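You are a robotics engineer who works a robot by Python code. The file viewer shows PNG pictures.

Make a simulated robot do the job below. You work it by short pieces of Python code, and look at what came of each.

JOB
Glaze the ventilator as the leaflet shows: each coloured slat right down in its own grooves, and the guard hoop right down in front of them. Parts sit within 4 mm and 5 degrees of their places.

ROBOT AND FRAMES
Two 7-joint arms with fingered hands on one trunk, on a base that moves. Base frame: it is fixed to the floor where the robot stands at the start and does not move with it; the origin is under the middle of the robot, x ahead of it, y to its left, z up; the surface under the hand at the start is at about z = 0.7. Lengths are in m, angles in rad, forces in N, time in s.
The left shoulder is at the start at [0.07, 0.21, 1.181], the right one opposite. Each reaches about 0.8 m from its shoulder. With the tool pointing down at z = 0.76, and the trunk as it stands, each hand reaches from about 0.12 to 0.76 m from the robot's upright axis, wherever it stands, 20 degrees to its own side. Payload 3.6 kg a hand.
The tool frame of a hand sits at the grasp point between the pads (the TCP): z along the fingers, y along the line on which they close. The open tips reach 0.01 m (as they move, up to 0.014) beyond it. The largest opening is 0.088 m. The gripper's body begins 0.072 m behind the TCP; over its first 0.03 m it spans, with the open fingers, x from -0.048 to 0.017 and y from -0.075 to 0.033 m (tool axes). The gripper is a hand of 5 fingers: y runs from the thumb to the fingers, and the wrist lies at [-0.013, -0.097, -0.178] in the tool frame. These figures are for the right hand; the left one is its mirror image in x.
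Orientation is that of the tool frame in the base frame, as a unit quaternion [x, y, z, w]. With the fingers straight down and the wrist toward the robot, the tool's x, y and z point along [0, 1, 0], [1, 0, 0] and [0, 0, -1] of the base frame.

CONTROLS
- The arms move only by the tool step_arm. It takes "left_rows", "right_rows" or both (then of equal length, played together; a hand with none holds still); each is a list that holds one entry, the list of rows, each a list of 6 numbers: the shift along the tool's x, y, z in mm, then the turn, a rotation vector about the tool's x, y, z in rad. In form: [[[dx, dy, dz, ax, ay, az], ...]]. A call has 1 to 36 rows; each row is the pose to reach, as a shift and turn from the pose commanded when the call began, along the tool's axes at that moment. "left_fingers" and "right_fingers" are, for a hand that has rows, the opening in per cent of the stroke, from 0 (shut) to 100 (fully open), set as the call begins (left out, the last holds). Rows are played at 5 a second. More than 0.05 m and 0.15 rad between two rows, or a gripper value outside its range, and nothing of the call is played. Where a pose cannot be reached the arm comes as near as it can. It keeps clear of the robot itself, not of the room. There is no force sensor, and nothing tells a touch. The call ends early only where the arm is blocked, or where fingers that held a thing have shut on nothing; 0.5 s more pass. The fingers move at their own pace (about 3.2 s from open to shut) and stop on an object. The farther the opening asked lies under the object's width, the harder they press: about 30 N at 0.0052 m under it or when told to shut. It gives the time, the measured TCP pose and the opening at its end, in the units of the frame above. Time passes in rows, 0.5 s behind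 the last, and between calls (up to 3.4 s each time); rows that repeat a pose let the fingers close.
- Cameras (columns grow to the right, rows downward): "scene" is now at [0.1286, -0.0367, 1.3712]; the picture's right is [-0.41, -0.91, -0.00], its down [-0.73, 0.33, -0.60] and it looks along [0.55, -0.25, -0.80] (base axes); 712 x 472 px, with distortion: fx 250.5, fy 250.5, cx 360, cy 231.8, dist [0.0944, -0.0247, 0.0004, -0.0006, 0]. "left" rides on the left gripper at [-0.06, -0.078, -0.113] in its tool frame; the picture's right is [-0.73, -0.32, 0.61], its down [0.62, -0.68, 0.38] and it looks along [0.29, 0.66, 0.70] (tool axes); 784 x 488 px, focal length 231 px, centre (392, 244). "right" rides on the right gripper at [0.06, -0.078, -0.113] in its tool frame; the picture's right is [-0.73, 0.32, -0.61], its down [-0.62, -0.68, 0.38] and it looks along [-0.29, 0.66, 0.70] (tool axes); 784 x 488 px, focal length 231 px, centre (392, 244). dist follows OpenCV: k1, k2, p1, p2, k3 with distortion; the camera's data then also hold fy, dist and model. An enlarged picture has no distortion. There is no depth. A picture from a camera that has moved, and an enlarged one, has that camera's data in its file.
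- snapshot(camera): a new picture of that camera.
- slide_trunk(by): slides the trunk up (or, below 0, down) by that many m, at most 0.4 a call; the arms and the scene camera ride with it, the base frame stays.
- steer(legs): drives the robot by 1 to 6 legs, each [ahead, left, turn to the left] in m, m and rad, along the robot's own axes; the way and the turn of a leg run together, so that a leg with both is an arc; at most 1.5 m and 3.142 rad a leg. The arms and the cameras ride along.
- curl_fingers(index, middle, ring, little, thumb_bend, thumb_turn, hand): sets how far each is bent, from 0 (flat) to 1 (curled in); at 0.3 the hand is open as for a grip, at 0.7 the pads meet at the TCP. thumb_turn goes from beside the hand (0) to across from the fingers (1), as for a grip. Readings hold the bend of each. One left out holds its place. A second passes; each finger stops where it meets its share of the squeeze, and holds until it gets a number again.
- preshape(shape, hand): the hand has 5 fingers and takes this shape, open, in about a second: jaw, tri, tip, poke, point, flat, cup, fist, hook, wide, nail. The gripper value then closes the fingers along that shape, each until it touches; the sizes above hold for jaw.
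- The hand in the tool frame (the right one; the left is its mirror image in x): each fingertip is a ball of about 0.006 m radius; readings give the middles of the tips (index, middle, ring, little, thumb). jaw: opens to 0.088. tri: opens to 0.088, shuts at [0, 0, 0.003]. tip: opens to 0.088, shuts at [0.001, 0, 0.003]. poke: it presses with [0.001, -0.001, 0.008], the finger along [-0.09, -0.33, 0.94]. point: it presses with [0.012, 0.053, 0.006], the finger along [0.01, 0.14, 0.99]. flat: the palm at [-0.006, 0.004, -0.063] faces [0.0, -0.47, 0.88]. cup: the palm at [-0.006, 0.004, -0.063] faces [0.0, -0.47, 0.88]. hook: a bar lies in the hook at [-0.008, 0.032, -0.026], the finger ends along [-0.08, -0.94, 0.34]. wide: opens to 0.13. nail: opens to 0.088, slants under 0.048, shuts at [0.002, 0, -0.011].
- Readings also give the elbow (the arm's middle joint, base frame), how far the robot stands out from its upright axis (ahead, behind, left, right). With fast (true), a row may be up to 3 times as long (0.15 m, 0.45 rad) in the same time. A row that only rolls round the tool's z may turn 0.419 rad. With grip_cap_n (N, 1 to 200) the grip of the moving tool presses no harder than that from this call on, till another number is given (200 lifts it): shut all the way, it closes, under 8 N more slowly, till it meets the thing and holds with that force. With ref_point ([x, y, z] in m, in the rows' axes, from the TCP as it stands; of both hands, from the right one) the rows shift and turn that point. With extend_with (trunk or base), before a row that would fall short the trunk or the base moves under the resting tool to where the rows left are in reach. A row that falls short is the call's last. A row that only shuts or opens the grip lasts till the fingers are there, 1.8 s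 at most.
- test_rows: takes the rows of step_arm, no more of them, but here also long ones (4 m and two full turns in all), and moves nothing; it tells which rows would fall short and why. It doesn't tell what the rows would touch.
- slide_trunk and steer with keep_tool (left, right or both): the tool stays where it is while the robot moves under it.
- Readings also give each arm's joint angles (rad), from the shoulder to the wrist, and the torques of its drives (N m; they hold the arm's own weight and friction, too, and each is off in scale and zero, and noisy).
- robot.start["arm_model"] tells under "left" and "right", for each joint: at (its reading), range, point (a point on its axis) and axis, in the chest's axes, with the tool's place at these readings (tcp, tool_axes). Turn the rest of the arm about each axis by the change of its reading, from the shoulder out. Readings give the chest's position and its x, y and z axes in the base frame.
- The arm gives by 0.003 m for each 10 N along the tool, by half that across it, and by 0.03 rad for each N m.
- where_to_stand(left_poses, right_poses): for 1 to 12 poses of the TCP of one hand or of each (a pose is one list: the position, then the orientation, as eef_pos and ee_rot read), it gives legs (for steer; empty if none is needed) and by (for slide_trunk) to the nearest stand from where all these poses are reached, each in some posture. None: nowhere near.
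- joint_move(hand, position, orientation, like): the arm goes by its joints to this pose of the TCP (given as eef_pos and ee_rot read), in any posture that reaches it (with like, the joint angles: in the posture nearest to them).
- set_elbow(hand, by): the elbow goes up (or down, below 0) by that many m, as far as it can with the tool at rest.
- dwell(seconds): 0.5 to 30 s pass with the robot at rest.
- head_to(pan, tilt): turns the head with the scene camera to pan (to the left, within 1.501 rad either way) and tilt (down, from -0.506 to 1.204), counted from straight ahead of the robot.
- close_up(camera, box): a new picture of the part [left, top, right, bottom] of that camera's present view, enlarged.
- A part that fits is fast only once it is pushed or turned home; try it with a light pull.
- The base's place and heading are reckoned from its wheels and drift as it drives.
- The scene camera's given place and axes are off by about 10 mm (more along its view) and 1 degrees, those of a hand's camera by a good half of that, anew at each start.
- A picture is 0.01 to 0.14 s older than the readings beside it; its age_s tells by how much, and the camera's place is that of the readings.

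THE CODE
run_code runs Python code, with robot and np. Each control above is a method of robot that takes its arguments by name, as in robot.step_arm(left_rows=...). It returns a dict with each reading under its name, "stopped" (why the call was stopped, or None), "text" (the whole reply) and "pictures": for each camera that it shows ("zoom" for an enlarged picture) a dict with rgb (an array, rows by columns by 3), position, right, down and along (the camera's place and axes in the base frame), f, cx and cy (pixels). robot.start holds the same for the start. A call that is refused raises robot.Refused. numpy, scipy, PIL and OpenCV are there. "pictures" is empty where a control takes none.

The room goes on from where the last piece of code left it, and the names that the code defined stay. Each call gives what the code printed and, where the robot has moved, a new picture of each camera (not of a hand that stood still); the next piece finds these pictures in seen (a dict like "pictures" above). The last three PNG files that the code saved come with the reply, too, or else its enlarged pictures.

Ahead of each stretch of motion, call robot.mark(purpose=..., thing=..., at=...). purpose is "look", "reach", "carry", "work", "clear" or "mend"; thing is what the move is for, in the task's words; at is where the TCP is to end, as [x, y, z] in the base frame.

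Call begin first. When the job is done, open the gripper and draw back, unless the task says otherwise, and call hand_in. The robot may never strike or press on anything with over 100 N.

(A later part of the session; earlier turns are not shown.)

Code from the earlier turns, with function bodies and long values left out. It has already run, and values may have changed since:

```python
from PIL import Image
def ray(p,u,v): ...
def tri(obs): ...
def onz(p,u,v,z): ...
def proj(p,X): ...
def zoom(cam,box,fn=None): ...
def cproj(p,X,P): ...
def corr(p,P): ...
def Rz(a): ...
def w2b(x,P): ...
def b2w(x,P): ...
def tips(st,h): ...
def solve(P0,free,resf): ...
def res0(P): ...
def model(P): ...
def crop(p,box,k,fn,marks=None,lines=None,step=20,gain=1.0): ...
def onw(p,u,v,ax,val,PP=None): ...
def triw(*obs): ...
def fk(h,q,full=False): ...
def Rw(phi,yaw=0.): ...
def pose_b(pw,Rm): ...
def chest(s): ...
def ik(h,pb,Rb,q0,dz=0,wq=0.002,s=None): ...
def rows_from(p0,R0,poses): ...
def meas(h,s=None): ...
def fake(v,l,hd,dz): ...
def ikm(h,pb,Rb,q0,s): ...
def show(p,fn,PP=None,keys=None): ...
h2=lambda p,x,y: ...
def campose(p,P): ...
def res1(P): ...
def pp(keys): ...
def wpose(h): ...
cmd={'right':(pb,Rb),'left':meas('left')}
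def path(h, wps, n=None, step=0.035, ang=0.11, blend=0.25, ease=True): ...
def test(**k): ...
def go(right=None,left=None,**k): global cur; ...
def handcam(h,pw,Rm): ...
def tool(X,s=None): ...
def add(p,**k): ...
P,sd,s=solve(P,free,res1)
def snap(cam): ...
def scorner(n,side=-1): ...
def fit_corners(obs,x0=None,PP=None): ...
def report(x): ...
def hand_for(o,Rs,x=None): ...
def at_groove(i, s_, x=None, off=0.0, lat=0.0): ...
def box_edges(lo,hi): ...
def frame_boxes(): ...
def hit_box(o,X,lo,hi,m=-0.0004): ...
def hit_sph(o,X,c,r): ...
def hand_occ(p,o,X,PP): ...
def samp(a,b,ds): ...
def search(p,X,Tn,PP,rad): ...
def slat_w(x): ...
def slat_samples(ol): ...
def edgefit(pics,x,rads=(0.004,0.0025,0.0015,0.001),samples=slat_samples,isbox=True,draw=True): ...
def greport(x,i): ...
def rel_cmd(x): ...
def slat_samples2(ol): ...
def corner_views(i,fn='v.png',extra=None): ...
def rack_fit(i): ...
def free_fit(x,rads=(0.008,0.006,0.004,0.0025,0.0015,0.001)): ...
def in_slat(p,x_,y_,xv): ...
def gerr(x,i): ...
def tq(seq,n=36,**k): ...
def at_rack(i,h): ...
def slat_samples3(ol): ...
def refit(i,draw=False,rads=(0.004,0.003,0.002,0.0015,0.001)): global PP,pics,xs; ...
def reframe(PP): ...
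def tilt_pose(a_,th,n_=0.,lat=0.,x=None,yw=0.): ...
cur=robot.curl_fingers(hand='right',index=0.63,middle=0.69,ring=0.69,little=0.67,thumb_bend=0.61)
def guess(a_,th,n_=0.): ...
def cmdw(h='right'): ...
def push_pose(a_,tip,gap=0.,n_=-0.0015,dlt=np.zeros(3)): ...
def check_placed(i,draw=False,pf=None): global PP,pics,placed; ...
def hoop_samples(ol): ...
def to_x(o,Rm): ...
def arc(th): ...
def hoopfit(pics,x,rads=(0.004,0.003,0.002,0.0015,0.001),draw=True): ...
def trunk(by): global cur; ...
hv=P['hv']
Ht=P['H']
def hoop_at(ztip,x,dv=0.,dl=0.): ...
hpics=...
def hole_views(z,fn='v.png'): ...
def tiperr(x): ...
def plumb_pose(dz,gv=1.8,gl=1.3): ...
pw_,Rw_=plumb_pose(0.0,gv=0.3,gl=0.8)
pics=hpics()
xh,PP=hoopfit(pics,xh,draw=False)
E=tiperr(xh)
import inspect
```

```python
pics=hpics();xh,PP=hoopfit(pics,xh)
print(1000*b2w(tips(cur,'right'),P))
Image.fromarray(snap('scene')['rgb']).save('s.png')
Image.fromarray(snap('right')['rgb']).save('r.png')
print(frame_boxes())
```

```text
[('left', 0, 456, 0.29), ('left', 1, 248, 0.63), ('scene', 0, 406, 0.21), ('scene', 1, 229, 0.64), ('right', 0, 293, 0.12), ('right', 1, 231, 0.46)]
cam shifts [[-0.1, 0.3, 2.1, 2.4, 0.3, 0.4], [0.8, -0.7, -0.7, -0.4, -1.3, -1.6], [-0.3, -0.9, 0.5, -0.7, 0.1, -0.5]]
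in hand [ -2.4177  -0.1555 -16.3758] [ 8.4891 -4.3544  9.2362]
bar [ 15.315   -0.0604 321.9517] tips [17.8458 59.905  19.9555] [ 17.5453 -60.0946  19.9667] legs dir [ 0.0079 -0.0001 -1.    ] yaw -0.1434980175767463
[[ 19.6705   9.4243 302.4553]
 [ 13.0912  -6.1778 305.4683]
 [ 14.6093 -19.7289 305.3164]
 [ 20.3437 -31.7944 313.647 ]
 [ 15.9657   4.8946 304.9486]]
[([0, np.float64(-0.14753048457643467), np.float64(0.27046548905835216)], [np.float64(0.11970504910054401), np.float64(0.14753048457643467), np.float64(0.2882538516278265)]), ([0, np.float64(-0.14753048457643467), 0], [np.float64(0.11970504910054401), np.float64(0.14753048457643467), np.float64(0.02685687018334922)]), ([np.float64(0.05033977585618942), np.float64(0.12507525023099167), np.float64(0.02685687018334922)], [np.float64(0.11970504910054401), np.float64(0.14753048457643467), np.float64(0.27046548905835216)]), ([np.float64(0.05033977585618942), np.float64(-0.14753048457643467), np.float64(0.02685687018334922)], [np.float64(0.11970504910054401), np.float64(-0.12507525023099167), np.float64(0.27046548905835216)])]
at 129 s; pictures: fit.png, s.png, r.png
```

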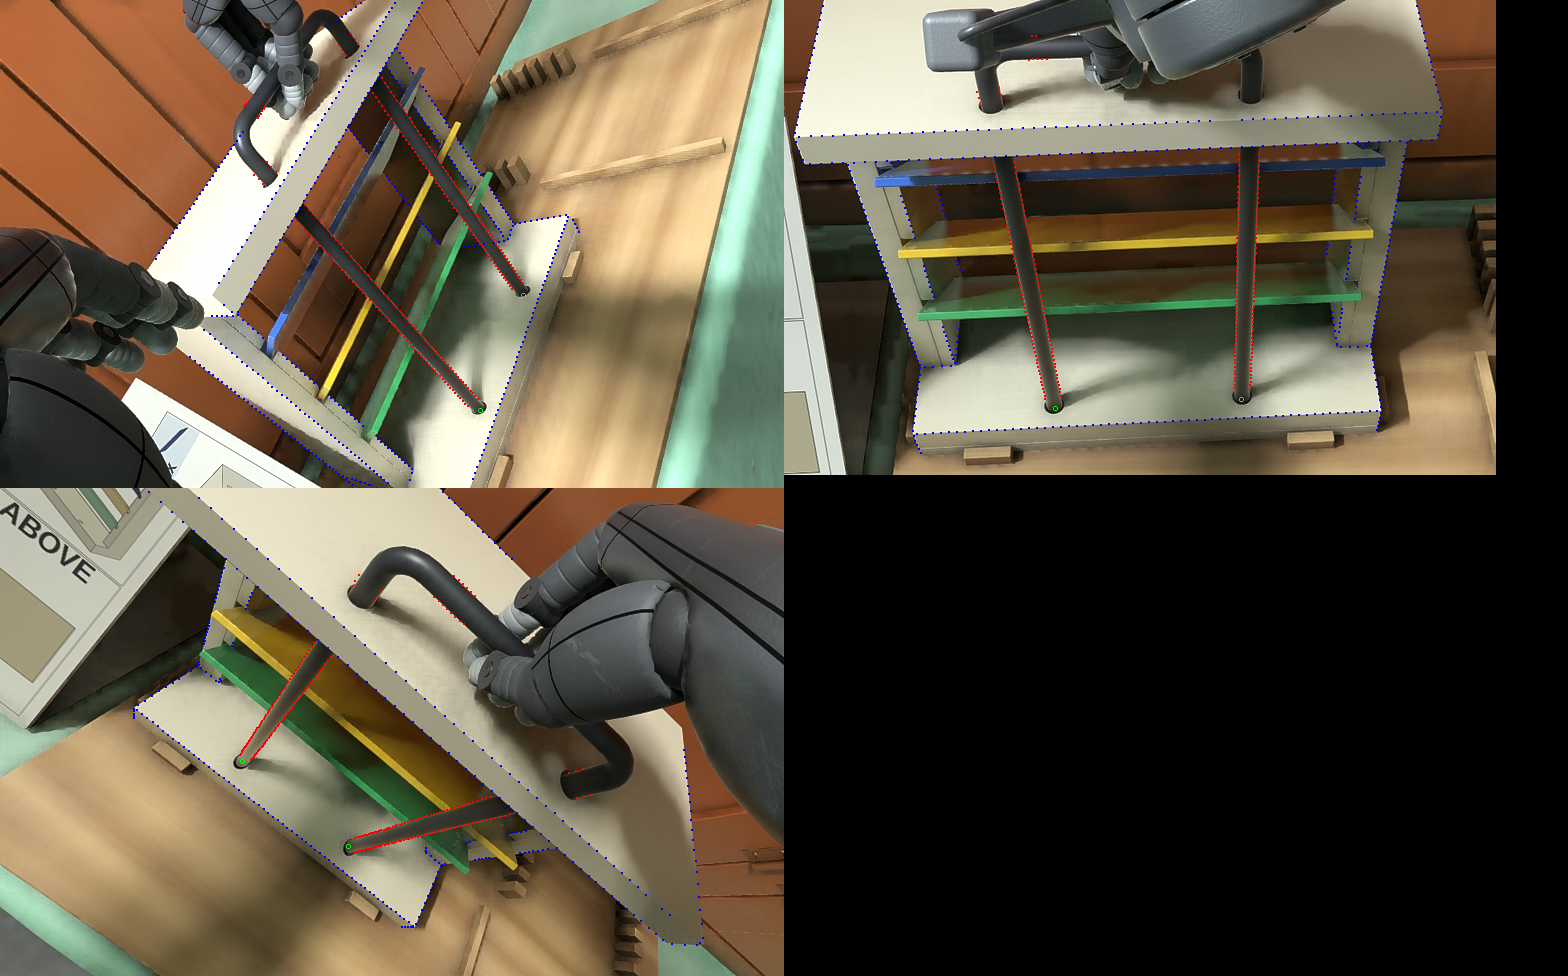

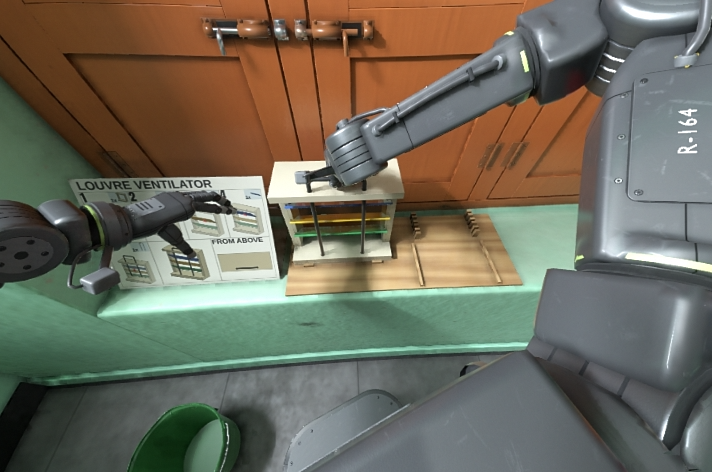

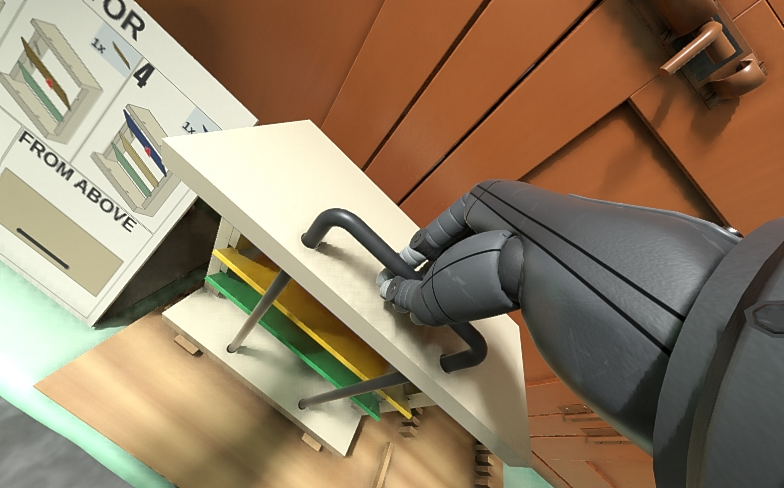

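```python
robot.mark(purpose='clear',thing='guard hoop',at=[float(a) for a in cmd['right'][0]])
go(right=[cmd['right']],right_fingers=30)
print(1000*b2w(tips(cur,'right'),P))
xh=to_x([hv,0,0.3105],Rw(0))
pics=hpics();xh,PP=hoopfit(pics,xh)
```

```text
right at [0.0178 0.004  0.3045] err mm [ 0.3421 -0.7404  0.9917] rot [0.0003 0.0031 0.0028] w 0.0283 q [-0.911, 2.456, 0.785, 2.157, 0.904, -1.052, 1.913] tq [10.67, 2.66, 4.92, -2.3, -0.47, -0.11, 0.06]
tips [[0.0051, 0.019, 0.0031], [-0.0085, 0.0206, 0.0036], [-0.0236, 0.0191, -0.0001], [-0.0361, 0.0213, -0.0101], [0.0, -0.0221, 0.0023]] [0.58, 0.58, 0.59, 0.58, 0.59, 1.0]
t 130.5 stopped None chest [0.079, 0.1688, 1.1775]
[[ 35.8992  12.1612 304.8126]
 [ 39.7729  -0.9385 303.7344]
 [ 40.2459 -16.354  306.202 ]
 [ 42.9612 -29.1916 315.6314]
 [ -3.4554   0.7846 298.6766]]
[('left', 0, 443, 0.27), ('left', 1, 244, 0.56), ('scene', 0, 393, 0.22), ('scene', 1, 232, 0.65), ('right', 0, 288, 0.12), ('right', 1, 225, 0.7)]
cam shifts [[0.0, 0.2, 2.2, 2.5, 0.1, 0.5], [0.8, -0.1, -1.4, -0.3, -1.2, -0.4], [-0.4, -0.9, 0.6, -0.6, 0.1, -0.5]]
in hand [-2.8276 -1.6323 -6.7058] [ 8.5828 -4.685   9.9352]
bar [ 15.6276   0.3491 310.6632] tips [18.3677 58.8026  8.3725] [ 16.7106 -61.1845   8.9739] legs dir [ 0.0063 -0.0051 -1.    ] yaw -0.791249665377448
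at 131 s; pictures: scene, right, fit.png
```

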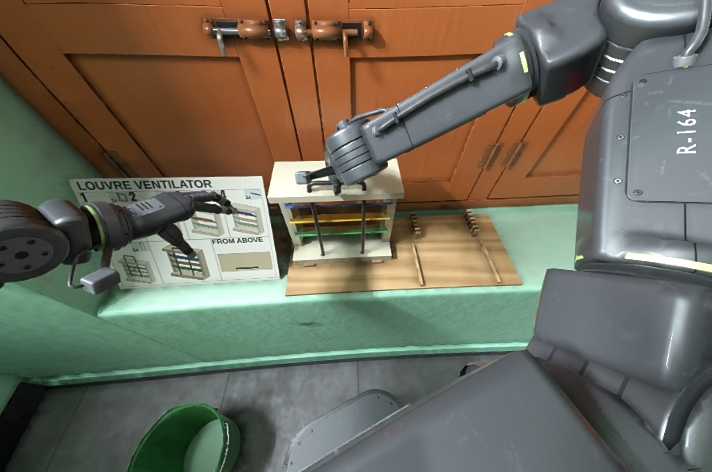

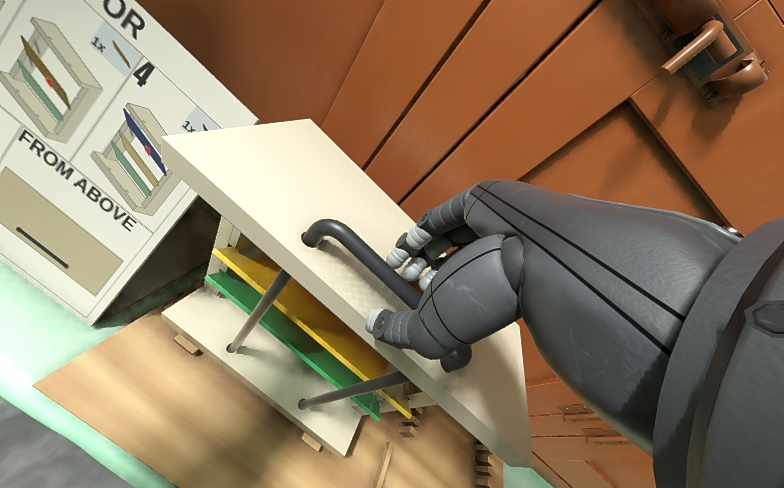

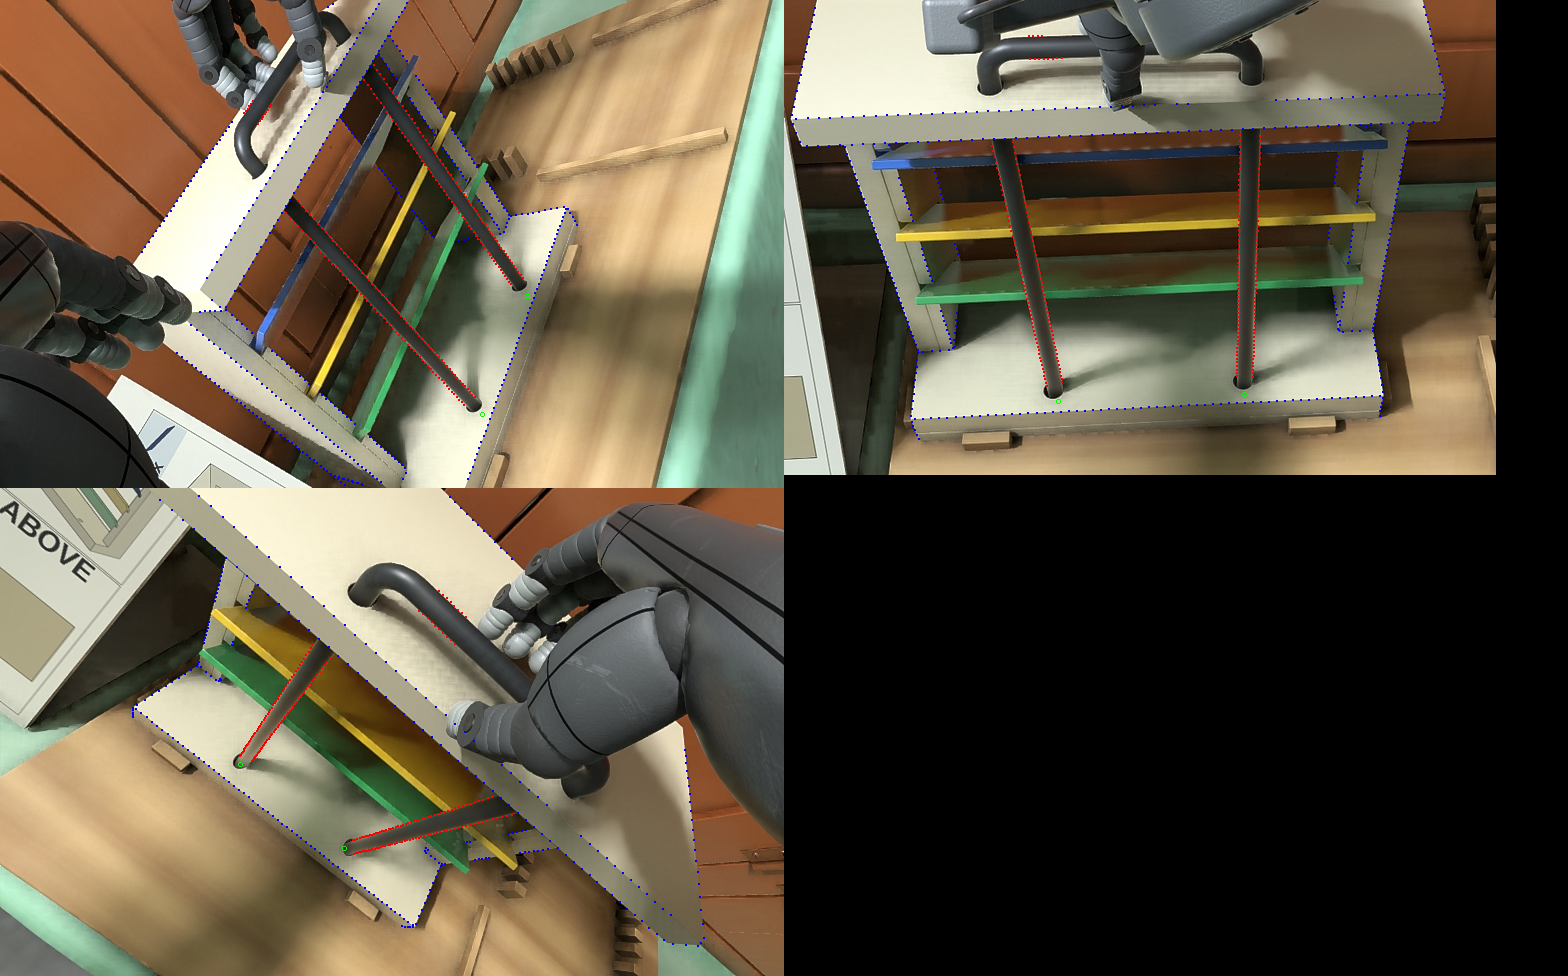

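```python
zoom('scene',[105,232,220,292],'a.png')
p0,R0=cmdw()
pt=path('right',[(p0+[0,0,0.04],R0),(p0+[-0.05,-0.03,0.075],R0),(p0+[-0.10,-0.10,0.09],R0)],step=0.03)
print(len(pt),[np.round(1000*(b2w(p,P)-p0)) for p,_ in pt])
test(right=pt)
pt2=path('right',[(p0+[0,0,0.04],R0),(p0+[-0.04,-0.02,0.075],Rw(0.4)),(p0+[-0.11,-0.10,0.08],Rw(0.8))],step=0.03)
print(len(pt2),[np.round(1000*(b2w(p,P)-p0)) for p,_ in pt2]); print(Rw(0.4))
test(right=pt2)
```

```text
8 [array([ 0.,  0., 18.]), array([-6., -4., 36.]), array([-20., -12.,  54.]), array([-42., -27.,  68.]), array([-62., -47.,  78.]), array([-77., -68.,  83.]), array([-90., -86.,  87.]), array([-100., -100.,   90.])]
right hand would fall short: row 7, 8 (row 7: joint 4 at its end (1 is at the shoulder); short by 0.009 m and 0.0 rad; the last pose is in reach with the trunk moved by -0.05 m; with extend_with the robot looks for a place from which the rows are in reach)
right fingertips at the last pose, as now bent (base frame): [[0.496, -0.054, 1.107], [0.494, -0.068, 1.106], [0.49, -0.081, 1.108], [0.487, -0.095, 1.117], [0.455, -0.05, 1.101]]
9 [array([ 0.,  0., 17.]), array([-4., -2., 34.]), array([-14.,  -7.,  51.]), array([-32., -17.,  66.]), array([-51., -33.,  75.]), array([-70., -54.,  77.]), array([-86., -72.,  78.]), array([-99., -87.,  79.]), array([-110., -100.,   80.])]
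[[ 0.     1.     0.007]
 [ 1.     0.     0.   ]
 [ 0.     0.007 -1.   ]]
every row is in reach
right fingertips at the last pose, as now bent (base frame): [[0.486, -0.053, 1.094], [0.482, -0.067, 1.094], [0.476, -0.08, 1.097], [0.473, -0.092, 1.107], [0.446, -0.043, 1.094]]
at 131 s; pictures: scene, a.png
```

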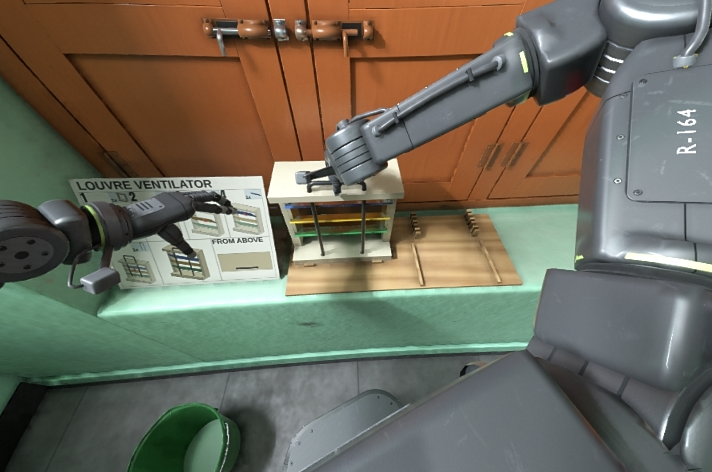

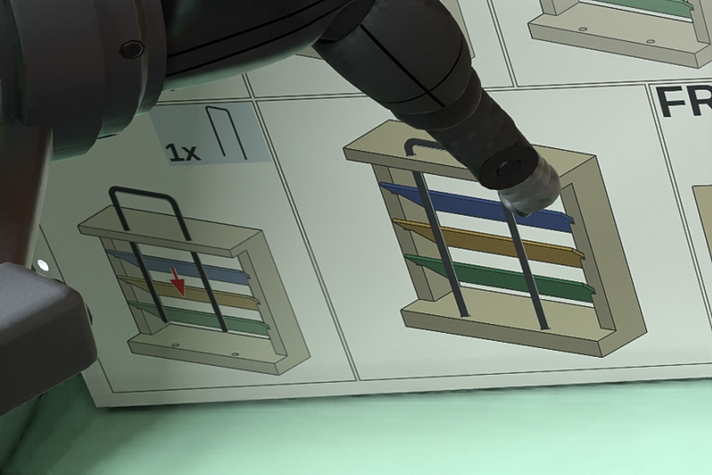

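```python
robot.mark(purpose='clear',thing='guard hoop',at=[float(a) for a in pt2[-1][0]])
go(right=pt2,right_fingers=100)
xh=to_x([hv,0,0.3105],Rw(0))
for i in range(3): check_placed(i)
pics=hpics();xh,PP=hoopfit(pics,xh)
hole_views(P['tb'])
zoom('scene',[255,150,435,275],'a.png')
```

```text
right at [-0.0945 -0.0929  0.3847] err mm [-1.8606  2.3533  1.1917] rot [-0.0007  0.0023 -0.0029] w 0.0875 q [-0.29, 2.292, 0.614, 2.51, 1.463, -1.203, 1.784] tq [6.72, 5.35, 3.79, -3.38, -0.39, -0.13, 0.03]
tips [[0.005, 0.0492, 0.0021], [-0.0085, 0.0498, 0.0032], [-0.0224, 0.0514, -0.0001], [-0.0356, 0.0479, -0.0156], [0.0, -0.0499, 0.0007]] [0.3, 0.3, 0.3, 0.31, 0.3, 0.97]
t 133.0 stopped None chest [0.0801, 0.1702, 1.1765]
[('left', 0, 475, 0.26), ('left', 1, 262, 0.25), ('scene', 0, 373, 0.2), ('scene', 1, 260, 0.17), ('right', 0, 362, 0.1), ('right', 1, 185, 0.2), ('right', 0, 32, 0.1)]
cam shifts [[-0.5, 0.6, 2.9, 3.1, 1.7, 0.6], [0.5, -1.3, 0.4, -0.9, 0.7, -1.0], [0.3, -0.9, 0.3, -0.6, -0.6, -0.2]]
in hand mm [ 93.5606 121.4301 277.9803] deg [-49.4507   0.2246  -0.1271]
TL along -25.6 normal -0.5 lat 131.6
TR along -25.2 normal -0.7 lat -131.4
BL along 72.9 normal -0.2 lat 131.7
BR along 73.3 normal -0.5 lat -131.3
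rot err deg [-0.1179  0.0969  0.0542]
[('left', 0, 475, 0.26), ('left', 1, 266, 0.44), ('scene', 0, 372, 0.22), ('scene', 1, 259, 0.24), ('right', 0, 362, 0.1), ('right', 1, 262, 0.22), ('right', 0, 32, 0.09)]
cam shifts [[-0.2, 0.8, 2.7, 3.6, 1.0, 0.8], [0.6, -1.3, 0.4, -0.9, 0.6, -1.0], [0.2, -1.2, 0.4, -1.1, -0.4, -0.3]]
in hand mm [ 92.4425 121.8123 219.6715] deg [-49.4029   0.1973  -0.113 ]
TL along -26.0 normal -0.4 lat 130.5
TR along -25.7 normal -0.7 lat -132.5
BL along 72.5 normal -0.3 lat 130.6
BR along 72.8 normal -0.5 lat -132.4
rot err deg [-0.0701  0.0672  0.0556]
[('left', 0, 474, 0.24), ('left', 1, 261, 0.24), ('scene', 0, 372, 0.21), ('scene', 1, 174, 0.5), ('right', 0, 362, 0.1), ('right', 1, 128, 0.28), ('right', 0, 32, 0.14)]
cam shifts [[-0.5, 0.7, 2.9, 3.3, 1.8, 0.8], [0.6, -1.2, 0.4, -0.9, 0.6, -1.1], [0.4, -0.8, 0.2, -0.3, -0.7, -0.4]]
in hand mm [ 91.8509 122.1554 161.5858] deg [-49.2142   0.4235  -0.2363]
TL along -26.9 normal -0.6 lat 129.9
TR along -25.4 normal -0.8 lat -133.1
BL along 71.6 normal -0.8 lat 130.5
BR along 73.1 normal -1.0 lat -132.5
rot err deg [0.1183 0.3166 0.0387]
[('left', 0, 471, 0.28), ('left', 1, 309, 0.5), ('scene', 0, 368, 0.24), ('scene', 1, 300, 0.48), ('right', 0, 250, 0.16), ('right', 1, 241, 0.63)]
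cam shifts [[-0.0, 0.1, 2.3, 2.2, 0.5, 0.6], [1.5, -0.3, 0.7, 0.4, -0.5, -0.8], [-0.2, -0.7, 0.4, -0.4, -0.1, -0.2]]
in hand [ 93.5415 109.1266  75.3726] [ 0.3619 -0.2005  0.4869]
bar [ 15.8142   0.231  310.5328] tips [18.0991 58.9619  8.2921] [ 16.7301 -61.0293   8.7873] legs dir [ 0.0053 -0.0042 -1.    ] yaw -0.6536389931253377
at 133 s; pictures: scene, right, fit.png, v.png, a.png
```

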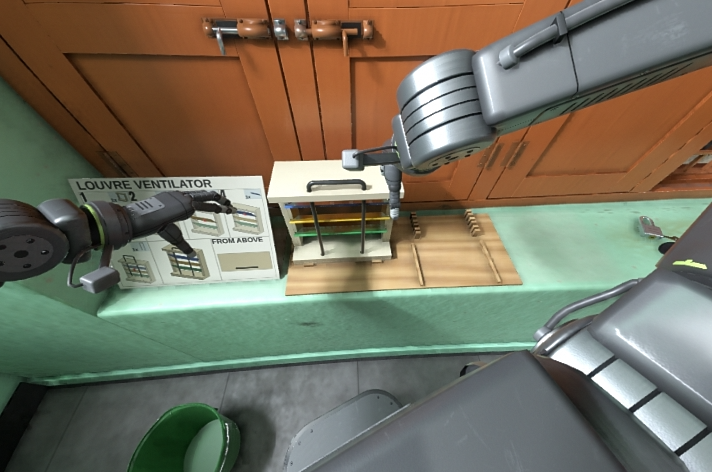

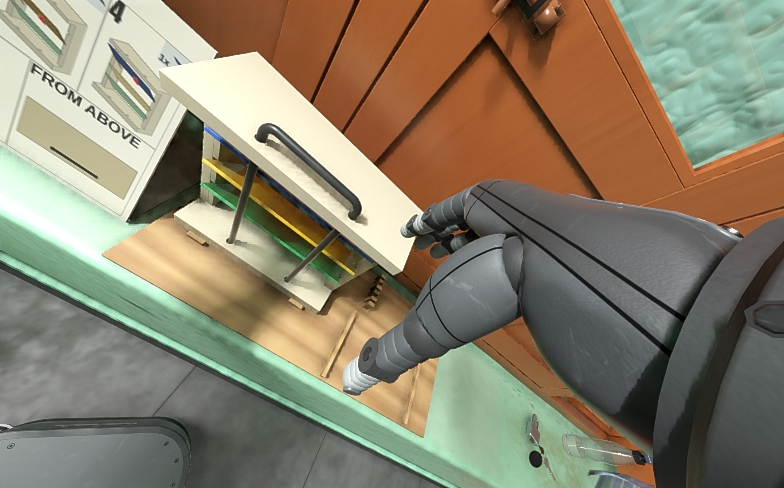

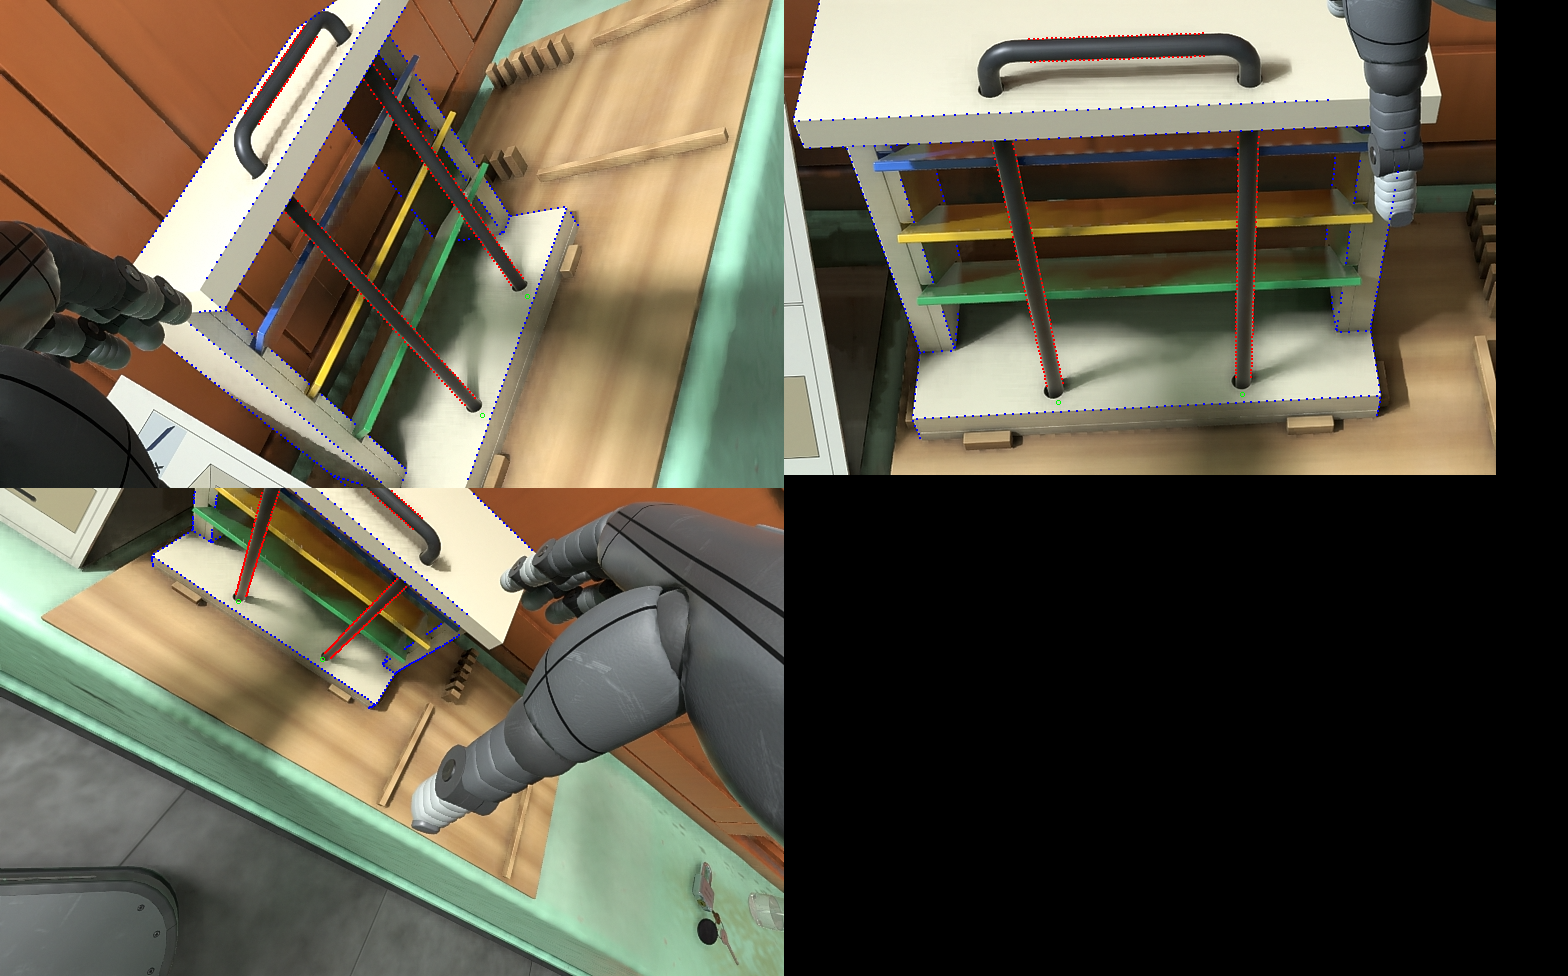

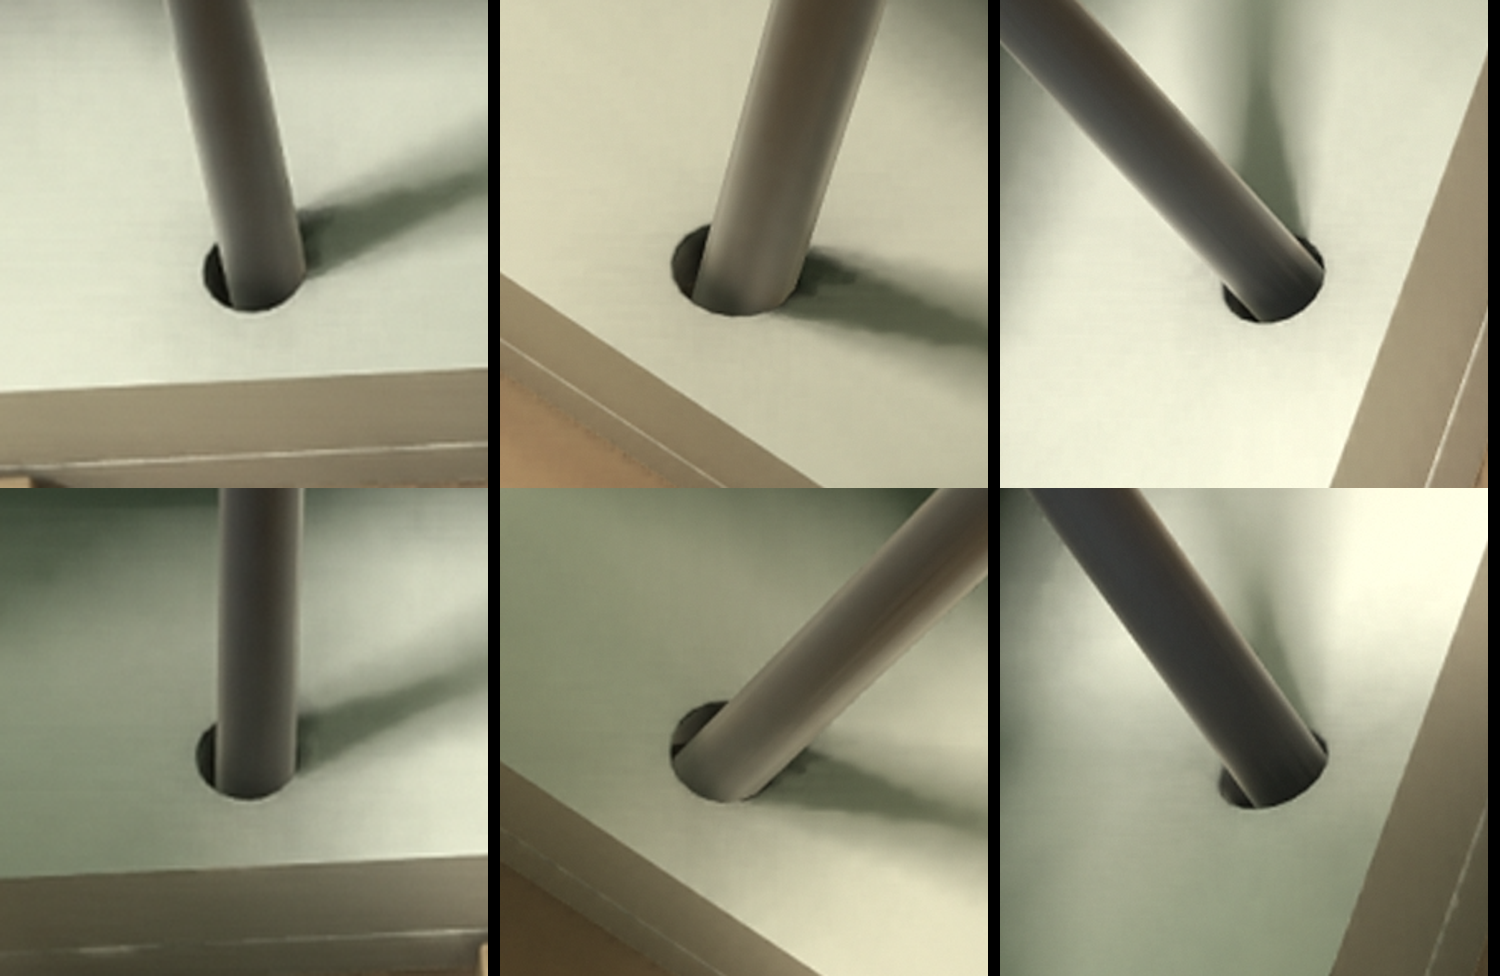

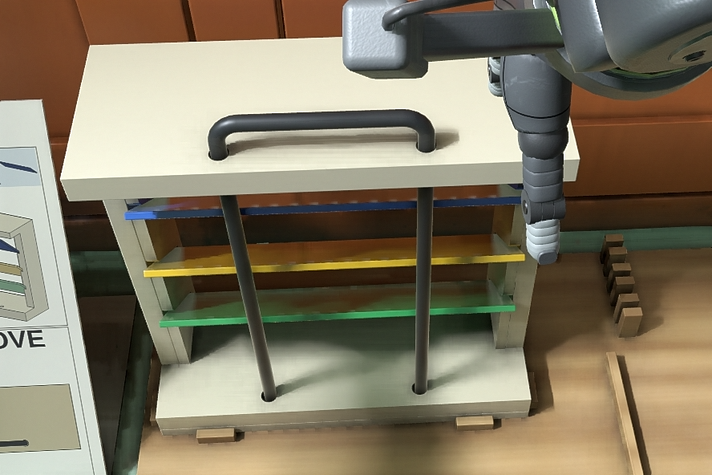

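Request:
hand_in()

```text
Handed in.
```

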